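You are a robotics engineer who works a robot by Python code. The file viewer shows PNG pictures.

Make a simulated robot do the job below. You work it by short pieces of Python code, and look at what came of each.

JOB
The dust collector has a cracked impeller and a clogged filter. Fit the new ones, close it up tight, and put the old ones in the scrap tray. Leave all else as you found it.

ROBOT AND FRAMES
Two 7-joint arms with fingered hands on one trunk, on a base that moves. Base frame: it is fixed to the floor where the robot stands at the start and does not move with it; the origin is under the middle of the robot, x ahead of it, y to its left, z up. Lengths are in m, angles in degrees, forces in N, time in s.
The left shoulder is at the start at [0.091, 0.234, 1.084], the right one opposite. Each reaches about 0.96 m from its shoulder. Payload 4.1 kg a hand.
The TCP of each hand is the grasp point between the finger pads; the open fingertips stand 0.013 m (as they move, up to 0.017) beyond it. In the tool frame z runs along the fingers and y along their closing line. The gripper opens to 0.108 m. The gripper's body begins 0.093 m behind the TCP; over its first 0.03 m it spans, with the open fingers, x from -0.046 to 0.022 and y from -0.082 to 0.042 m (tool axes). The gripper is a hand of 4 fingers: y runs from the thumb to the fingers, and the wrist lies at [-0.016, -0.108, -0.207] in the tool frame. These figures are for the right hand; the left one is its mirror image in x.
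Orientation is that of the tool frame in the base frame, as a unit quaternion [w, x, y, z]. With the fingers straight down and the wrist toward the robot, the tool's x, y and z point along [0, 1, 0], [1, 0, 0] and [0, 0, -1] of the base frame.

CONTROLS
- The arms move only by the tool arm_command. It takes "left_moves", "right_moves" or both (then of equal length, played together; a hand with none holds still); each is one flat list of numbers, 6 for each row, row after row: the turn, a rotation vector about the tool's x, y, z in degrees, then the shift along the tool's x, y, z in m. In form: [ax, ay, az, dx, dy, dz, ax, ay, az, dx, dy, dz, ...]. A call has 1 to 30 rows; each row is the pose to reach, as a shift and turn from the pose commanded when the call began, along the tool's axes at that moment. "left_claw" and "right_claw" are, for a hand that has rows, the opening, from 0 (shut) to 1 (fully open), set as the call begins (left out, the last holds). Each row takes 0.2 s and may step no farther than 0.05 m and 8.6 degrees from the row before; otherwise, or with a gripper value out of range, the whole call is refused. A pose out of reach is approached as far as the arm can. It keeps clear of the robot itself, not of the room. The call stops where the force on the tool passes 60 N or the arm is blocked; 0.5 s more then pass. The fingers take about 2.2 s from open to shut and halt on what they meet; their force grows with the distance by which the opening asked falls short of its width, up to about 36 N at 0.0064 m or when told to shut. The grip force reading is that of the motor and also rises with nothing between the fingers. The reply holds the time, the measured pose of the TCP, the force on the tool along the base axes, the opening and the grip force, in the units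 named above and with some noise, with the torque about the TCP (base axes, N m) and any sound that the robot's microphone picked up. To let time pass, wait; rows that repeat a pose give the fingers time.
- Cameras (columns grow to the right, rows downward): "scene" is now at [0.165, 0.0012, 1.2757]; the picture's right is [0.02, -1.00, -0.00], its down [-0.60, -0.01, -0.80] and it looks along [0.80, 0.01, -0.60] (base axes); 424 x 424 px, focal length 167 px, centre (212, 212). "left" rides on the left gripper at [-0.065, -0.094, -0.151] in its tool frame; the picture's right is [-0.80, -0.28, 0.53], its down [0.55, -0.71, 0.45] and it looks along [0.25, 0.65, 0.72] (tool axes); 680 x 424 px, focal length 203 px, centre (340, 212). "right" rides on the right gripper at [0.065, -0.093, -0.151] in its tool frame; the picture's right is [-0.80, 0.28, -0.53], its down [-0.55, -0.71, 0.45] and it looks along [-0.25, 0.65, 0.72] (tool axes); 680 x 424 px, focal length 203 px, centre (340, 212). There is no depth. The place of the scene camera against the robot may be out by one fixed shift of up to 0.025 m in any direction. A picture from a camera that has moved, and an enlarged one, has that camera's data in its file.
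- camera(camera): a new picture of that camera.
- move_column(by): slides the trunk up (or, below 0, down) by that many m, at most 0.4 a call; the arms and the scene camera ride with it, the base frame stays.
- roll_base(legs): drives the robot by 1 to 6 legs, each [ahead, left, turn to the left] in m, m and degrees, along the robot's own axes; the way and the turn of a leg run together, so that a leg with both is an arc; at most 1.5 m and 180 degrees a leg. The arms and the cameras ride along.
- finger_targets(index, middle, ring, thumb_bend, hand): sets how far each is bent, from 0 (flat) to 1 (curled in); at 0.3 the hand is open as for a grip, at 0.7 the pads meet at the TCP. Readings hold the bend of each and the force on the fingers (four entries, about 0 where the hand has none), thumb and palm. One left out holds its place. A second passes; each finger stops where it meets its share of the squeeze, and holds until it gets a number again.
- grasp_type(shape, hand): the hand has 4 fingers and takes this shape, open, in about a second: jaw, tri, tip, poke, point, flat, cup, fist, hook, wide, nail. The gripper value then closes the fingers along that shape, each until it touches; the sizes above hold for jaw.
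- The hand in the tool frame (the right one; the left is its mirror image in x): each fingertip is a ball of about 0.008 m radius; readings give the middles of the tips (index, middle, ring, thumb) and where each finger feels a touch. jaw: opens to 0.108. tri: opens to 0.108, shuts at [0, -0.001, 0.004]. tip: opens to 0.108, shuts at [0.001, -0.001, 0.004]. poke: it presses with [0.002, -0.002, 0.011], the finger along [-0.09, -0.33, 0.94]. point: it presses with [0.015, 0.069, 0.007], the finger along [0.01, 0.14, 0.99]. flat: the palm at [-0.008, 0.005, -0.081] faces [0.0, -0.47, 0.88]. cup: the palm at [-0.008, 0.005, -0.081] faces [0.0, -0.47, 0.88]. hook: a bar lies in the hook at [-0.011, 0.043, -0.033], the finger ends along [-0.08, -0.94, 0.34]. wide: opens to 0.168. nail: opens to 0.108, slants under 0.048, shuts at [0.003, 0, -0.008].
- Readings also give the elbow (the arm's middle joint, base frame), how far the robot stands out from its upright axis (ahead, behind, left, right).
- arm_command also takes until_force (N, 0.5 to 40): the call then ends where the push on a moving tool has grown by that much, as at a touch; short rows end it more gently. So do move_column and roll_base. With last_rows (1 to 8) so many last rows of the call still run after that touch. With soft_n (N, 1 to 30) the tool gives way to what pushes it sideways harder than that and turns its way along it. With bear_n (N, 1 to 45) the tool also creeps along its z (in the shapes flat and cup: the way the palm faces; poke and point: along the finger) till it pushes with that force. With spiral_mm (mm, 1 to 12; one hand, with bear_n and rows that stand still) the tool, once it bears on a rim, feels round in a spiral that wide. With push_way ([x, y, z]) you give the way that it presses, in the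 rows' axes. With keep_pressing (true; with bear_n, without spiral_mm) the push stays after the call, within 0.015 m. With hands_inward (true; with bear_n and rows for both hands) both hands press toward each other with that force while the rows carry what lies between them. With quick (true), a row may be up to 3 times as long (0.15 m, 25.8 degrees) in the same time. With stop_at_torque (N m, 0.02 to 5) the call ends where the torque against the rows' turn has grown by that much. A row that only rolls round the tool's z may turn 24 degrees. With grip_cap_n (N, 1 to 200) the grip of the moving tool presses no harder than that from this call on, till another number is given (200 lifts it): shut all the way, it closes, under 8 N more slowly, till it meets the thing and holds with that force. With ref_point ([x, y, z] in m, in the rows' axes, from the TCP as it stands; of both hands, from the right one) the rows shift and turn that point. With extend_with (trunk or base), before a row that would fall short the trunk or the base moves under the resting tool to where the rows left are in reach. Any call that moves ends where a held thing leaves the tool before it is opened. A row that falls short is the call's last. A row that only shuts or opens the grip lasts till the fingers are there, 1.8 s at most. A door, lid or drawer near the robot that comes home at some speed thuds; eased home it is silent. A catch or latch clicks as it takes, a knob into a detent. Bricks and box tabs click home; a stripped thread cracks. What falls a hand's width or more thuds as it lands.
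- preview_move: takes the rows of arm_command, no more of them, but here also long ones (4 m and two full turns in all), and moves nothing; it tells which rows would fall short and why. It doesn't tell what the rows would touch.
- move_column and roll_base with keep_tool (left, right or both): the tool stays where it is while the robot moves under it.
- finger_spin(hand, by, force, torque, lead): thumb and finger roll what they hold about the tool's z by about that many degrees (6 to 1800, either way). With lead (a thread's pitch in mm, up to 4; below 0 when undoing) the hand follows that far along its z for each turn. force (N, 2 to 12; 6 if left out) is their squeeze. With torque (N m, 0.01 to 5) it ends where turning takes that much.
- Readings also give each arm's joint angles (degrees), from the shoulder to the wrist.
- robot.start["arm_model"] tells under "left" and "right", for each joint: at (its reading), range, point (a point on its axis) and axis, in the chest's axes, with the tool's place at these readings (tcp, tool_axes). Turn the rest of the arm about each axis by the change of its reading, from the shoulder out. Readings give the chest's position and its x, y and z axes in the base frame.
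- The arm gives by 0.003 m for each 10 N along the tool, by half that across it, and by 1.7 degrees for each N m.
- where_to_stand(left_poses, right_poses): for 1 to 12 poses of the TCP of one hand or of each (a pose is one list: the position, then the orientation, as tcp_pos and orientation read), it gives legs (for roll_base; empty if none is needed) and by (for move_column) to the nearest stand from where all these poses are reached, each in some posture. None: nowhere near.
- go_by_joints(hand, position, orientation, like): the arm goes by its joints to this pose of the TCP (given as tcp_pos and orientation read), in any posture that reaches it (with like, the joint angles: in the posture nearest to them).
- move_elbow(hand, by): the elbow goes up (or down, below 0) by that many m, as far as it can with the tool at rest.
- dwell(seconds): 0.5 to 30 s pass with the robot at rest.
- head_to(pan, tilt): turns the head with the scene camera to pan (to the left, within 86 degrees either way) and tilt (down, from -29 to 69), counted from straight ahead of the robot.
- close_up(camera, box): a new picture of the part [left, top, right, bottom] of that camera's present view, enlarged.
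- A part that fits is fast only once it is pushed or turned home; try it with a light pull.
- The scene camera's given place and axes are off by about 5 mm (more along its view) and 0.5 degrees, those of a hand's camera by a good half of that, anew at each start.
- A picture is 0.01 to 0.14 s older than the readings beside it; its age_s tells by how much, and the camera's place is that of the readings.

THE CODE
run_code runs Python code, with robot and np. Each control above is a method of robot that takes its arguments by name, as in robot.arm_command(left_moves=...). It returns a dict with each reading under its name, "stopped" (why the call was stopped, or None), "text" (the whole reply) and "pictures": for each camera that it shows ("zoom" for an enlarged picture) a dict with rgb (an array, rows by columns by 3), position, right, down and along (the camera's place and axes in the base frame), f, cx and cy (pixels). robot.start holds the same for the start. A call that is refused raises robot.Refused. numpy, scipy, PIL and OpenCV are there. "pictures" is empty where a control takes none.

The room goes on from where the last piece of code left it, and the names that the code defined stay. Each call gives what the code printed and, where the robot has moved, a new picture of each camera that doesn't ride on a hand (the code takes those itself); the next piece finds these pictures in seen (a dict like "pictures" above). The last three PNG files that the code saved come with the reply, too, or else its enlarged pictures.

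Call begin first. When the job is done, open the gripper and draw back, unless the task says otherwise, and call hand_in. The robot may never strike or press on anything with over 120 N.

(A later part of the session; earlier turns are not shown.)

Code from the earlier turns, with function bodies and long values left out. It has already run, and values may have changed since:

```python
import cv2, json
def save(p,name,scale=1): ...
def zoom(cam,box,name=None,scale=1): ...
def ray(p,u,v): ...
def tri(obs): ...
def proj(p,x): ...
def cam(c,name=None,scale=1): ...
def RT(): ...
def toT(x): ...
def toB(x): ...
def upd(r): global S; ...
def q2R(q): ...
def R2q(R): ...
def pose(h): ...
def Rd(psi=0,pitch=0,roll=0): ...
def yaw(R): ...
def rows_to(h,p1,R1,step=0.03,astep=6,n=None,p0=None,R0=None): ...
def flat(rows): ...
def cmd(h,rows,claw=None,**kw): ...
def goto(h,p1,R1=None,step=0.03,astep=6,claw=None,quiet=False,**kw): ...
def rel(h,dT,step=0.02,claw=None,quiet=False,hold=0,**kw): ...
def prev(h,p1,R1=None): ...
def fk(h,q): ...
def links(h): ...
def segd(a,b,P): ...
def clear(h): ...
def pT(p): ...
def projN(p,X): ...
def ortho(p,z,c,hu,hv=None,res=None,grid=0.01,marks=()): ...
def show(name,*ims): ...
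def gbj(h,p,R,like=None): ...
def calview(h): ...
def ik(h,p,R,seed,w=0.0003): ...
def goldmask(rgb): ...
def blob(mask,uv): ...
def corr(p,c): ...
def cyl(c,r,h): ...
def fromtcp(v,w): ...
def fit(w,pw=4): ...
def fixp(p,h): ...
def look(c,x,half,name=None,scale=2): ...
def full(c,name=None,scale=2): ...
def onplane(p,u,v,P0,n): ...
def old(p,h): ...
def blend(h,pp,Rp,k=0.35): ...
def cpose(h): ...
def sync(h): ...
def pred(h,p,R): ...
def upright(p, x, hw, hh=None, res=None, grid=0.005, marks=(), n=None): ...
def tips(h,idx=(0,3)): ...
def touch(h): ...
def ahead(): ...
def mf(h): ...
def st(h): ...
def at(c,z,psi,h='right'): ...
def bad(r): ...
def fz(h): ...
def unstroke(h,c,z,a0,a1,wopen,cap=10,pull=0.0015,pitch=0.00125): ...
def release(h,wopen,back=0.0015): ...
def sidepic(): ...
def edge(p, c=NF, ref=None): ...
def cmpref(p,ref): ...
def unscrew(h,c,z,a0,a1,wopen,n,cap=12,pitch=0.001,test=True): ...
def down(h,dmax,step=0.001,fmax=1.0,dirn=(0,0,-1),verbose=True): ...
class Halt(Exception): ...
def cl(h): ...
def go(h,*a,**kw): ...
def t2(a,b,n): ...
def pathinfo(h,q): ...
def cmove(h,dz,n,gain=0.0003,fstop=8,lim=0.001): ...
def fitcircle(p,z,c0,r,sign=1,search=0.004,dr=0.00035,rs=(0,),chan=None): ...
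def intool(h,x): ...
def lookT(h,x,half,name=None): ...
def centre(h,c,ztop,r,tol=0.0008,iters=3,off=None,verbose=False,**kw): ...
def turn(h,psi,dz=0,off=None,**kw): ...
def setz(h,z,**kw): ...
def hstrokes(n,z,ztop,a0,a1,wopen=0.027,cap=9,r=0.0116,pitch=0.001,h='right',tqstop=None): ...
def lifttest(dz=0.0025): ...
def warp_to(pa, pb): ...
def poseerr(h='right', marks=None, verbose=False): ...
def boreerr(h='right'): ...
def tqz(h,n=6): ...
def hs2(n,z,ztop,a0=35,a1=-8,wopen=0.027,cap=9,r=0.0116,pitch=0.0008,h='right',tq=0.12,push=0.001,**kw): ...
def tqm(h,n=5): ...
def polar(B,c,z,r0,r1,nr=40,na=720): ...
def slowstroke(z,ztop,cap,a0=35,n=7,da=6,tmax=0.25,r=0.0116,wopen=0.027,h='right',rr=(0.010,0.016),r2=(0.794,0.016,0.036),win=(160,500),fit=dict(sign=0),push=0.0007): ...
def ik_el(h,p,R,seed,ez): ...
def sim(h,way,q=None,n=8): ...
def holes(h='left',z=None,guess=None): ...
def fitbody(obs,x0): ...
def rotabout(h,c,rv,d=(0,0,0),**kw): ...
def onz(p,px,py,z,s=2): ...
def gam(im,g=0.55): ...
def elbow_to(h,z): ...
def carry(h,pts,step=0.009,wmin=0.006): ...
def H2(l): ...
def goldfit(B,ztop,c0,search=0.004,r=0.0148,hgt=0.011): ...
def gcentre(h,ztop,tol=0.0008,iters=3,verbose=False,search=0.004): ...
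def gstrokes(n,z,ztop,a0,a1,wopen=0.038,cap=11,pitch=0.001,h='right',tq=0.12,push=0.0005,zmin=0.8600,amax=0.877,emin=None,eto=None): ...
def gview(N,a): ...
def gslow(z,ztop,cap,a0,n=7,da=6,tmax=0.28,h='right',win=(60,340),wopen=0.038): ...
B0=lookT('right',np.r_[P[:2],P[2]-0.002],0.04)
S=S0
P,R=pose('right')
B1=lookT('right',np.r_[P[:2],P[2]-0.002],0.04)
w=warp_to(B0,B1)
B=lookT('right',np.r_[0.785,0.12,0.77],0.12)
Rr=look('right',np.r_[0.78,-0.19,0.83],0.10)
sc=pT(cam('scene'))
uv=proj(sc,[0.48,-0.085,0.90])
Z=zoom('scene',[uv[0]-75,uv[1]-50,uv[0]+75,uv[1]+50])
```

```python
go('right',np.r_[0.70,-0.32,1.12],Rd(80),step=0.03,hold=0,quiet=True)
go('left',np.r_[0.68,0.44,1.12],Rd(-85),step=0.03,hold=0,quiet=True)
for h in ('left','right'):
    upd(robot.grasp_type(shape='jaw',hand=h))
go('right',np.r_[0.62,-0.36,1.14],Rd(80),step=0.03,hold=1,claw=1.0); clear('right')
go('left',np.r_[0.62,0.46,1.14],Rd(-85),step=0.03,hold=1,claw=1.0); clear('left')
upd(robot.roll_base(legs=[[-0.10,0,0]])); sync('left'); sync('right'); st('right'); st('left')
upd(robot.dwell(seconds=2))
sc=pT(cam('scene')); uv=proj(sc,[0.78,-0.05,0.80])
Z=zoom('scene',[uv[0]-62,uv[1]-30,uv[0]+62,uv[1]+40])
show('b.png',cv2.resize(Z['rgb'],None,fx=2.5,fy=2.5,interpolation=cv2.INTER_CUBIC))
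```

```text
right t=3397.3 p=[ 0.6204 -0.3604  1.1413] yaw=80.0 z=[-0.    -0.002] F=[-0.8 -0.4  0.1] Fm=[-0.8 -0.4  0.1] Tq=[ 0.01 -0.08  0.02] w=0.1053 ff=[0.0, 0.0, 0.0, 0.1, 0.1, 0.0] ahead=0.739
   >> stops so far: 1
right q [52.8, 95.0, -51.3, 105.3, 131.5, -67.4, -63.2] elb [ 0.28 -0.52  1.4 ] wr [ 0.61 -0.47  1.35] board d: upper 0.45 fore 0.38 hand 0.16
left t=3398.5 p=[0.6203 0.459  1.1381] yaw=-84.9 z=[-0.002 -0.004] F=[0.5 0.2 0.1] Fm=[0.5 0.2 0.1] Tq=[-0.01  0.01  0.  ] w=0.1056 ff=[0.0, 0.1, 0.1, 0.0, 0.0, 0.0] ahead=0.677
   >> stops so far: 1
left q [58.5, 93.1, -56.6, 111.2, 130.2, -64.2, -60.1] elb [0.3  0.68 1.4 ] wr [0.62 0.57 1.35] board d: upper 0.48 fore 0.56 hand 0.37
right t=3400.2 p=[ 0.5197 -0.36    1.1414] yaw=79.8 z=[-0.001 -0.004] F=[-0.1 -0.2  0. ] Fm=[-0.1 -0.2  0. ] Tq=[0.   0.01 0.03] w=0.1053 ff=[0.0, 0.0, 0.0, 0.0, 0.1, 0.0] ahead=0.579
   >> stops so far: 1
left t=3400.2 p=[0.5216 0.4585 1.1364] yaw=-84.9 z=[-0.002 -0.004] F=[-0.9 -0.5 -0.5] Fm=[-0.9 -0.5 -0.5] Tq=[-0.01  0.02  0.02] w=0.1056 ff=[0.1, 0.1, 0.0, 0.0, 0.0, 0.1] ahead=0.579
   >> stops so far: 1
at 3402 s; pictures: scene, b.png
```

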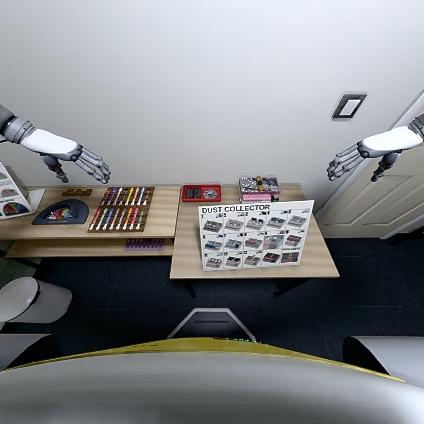

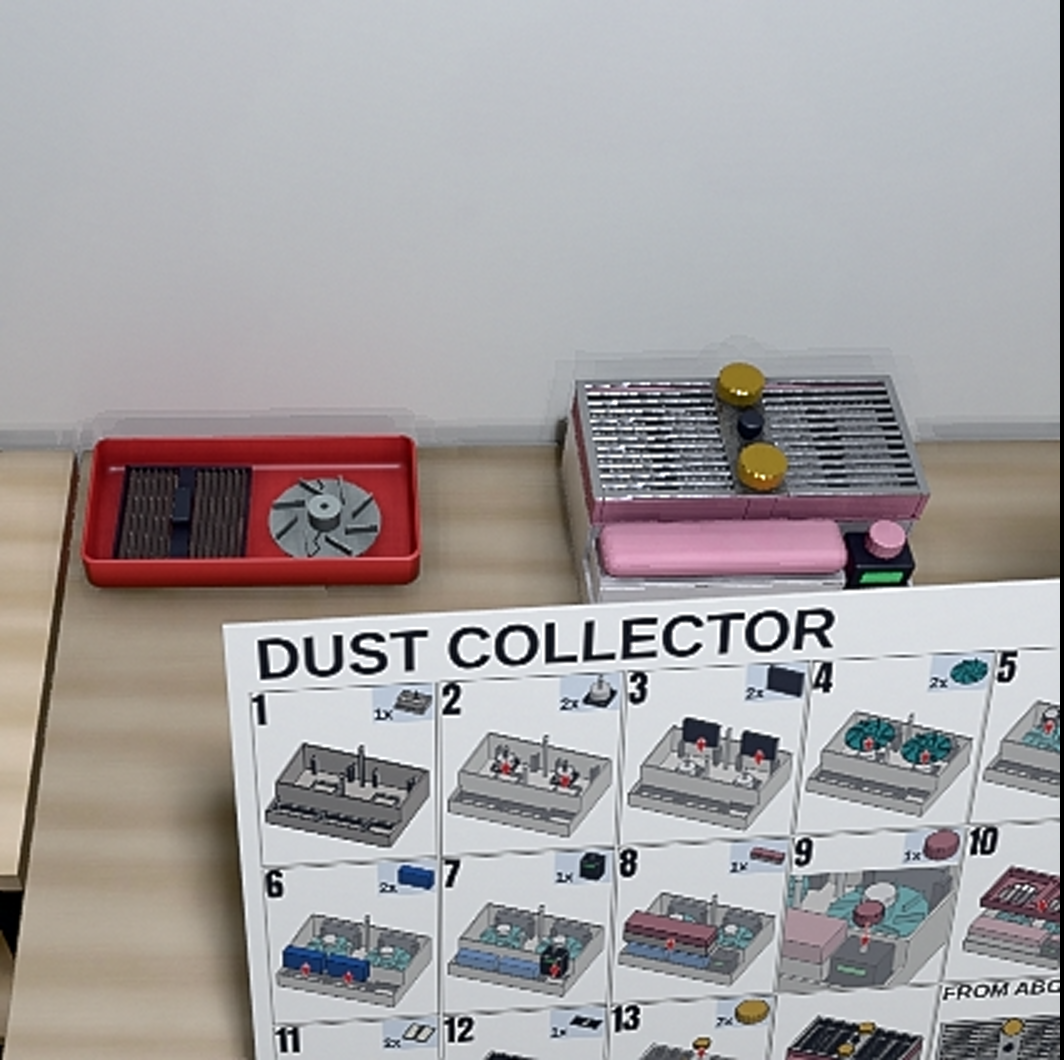

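Request:
hand_in()

```text
Handed in.
```

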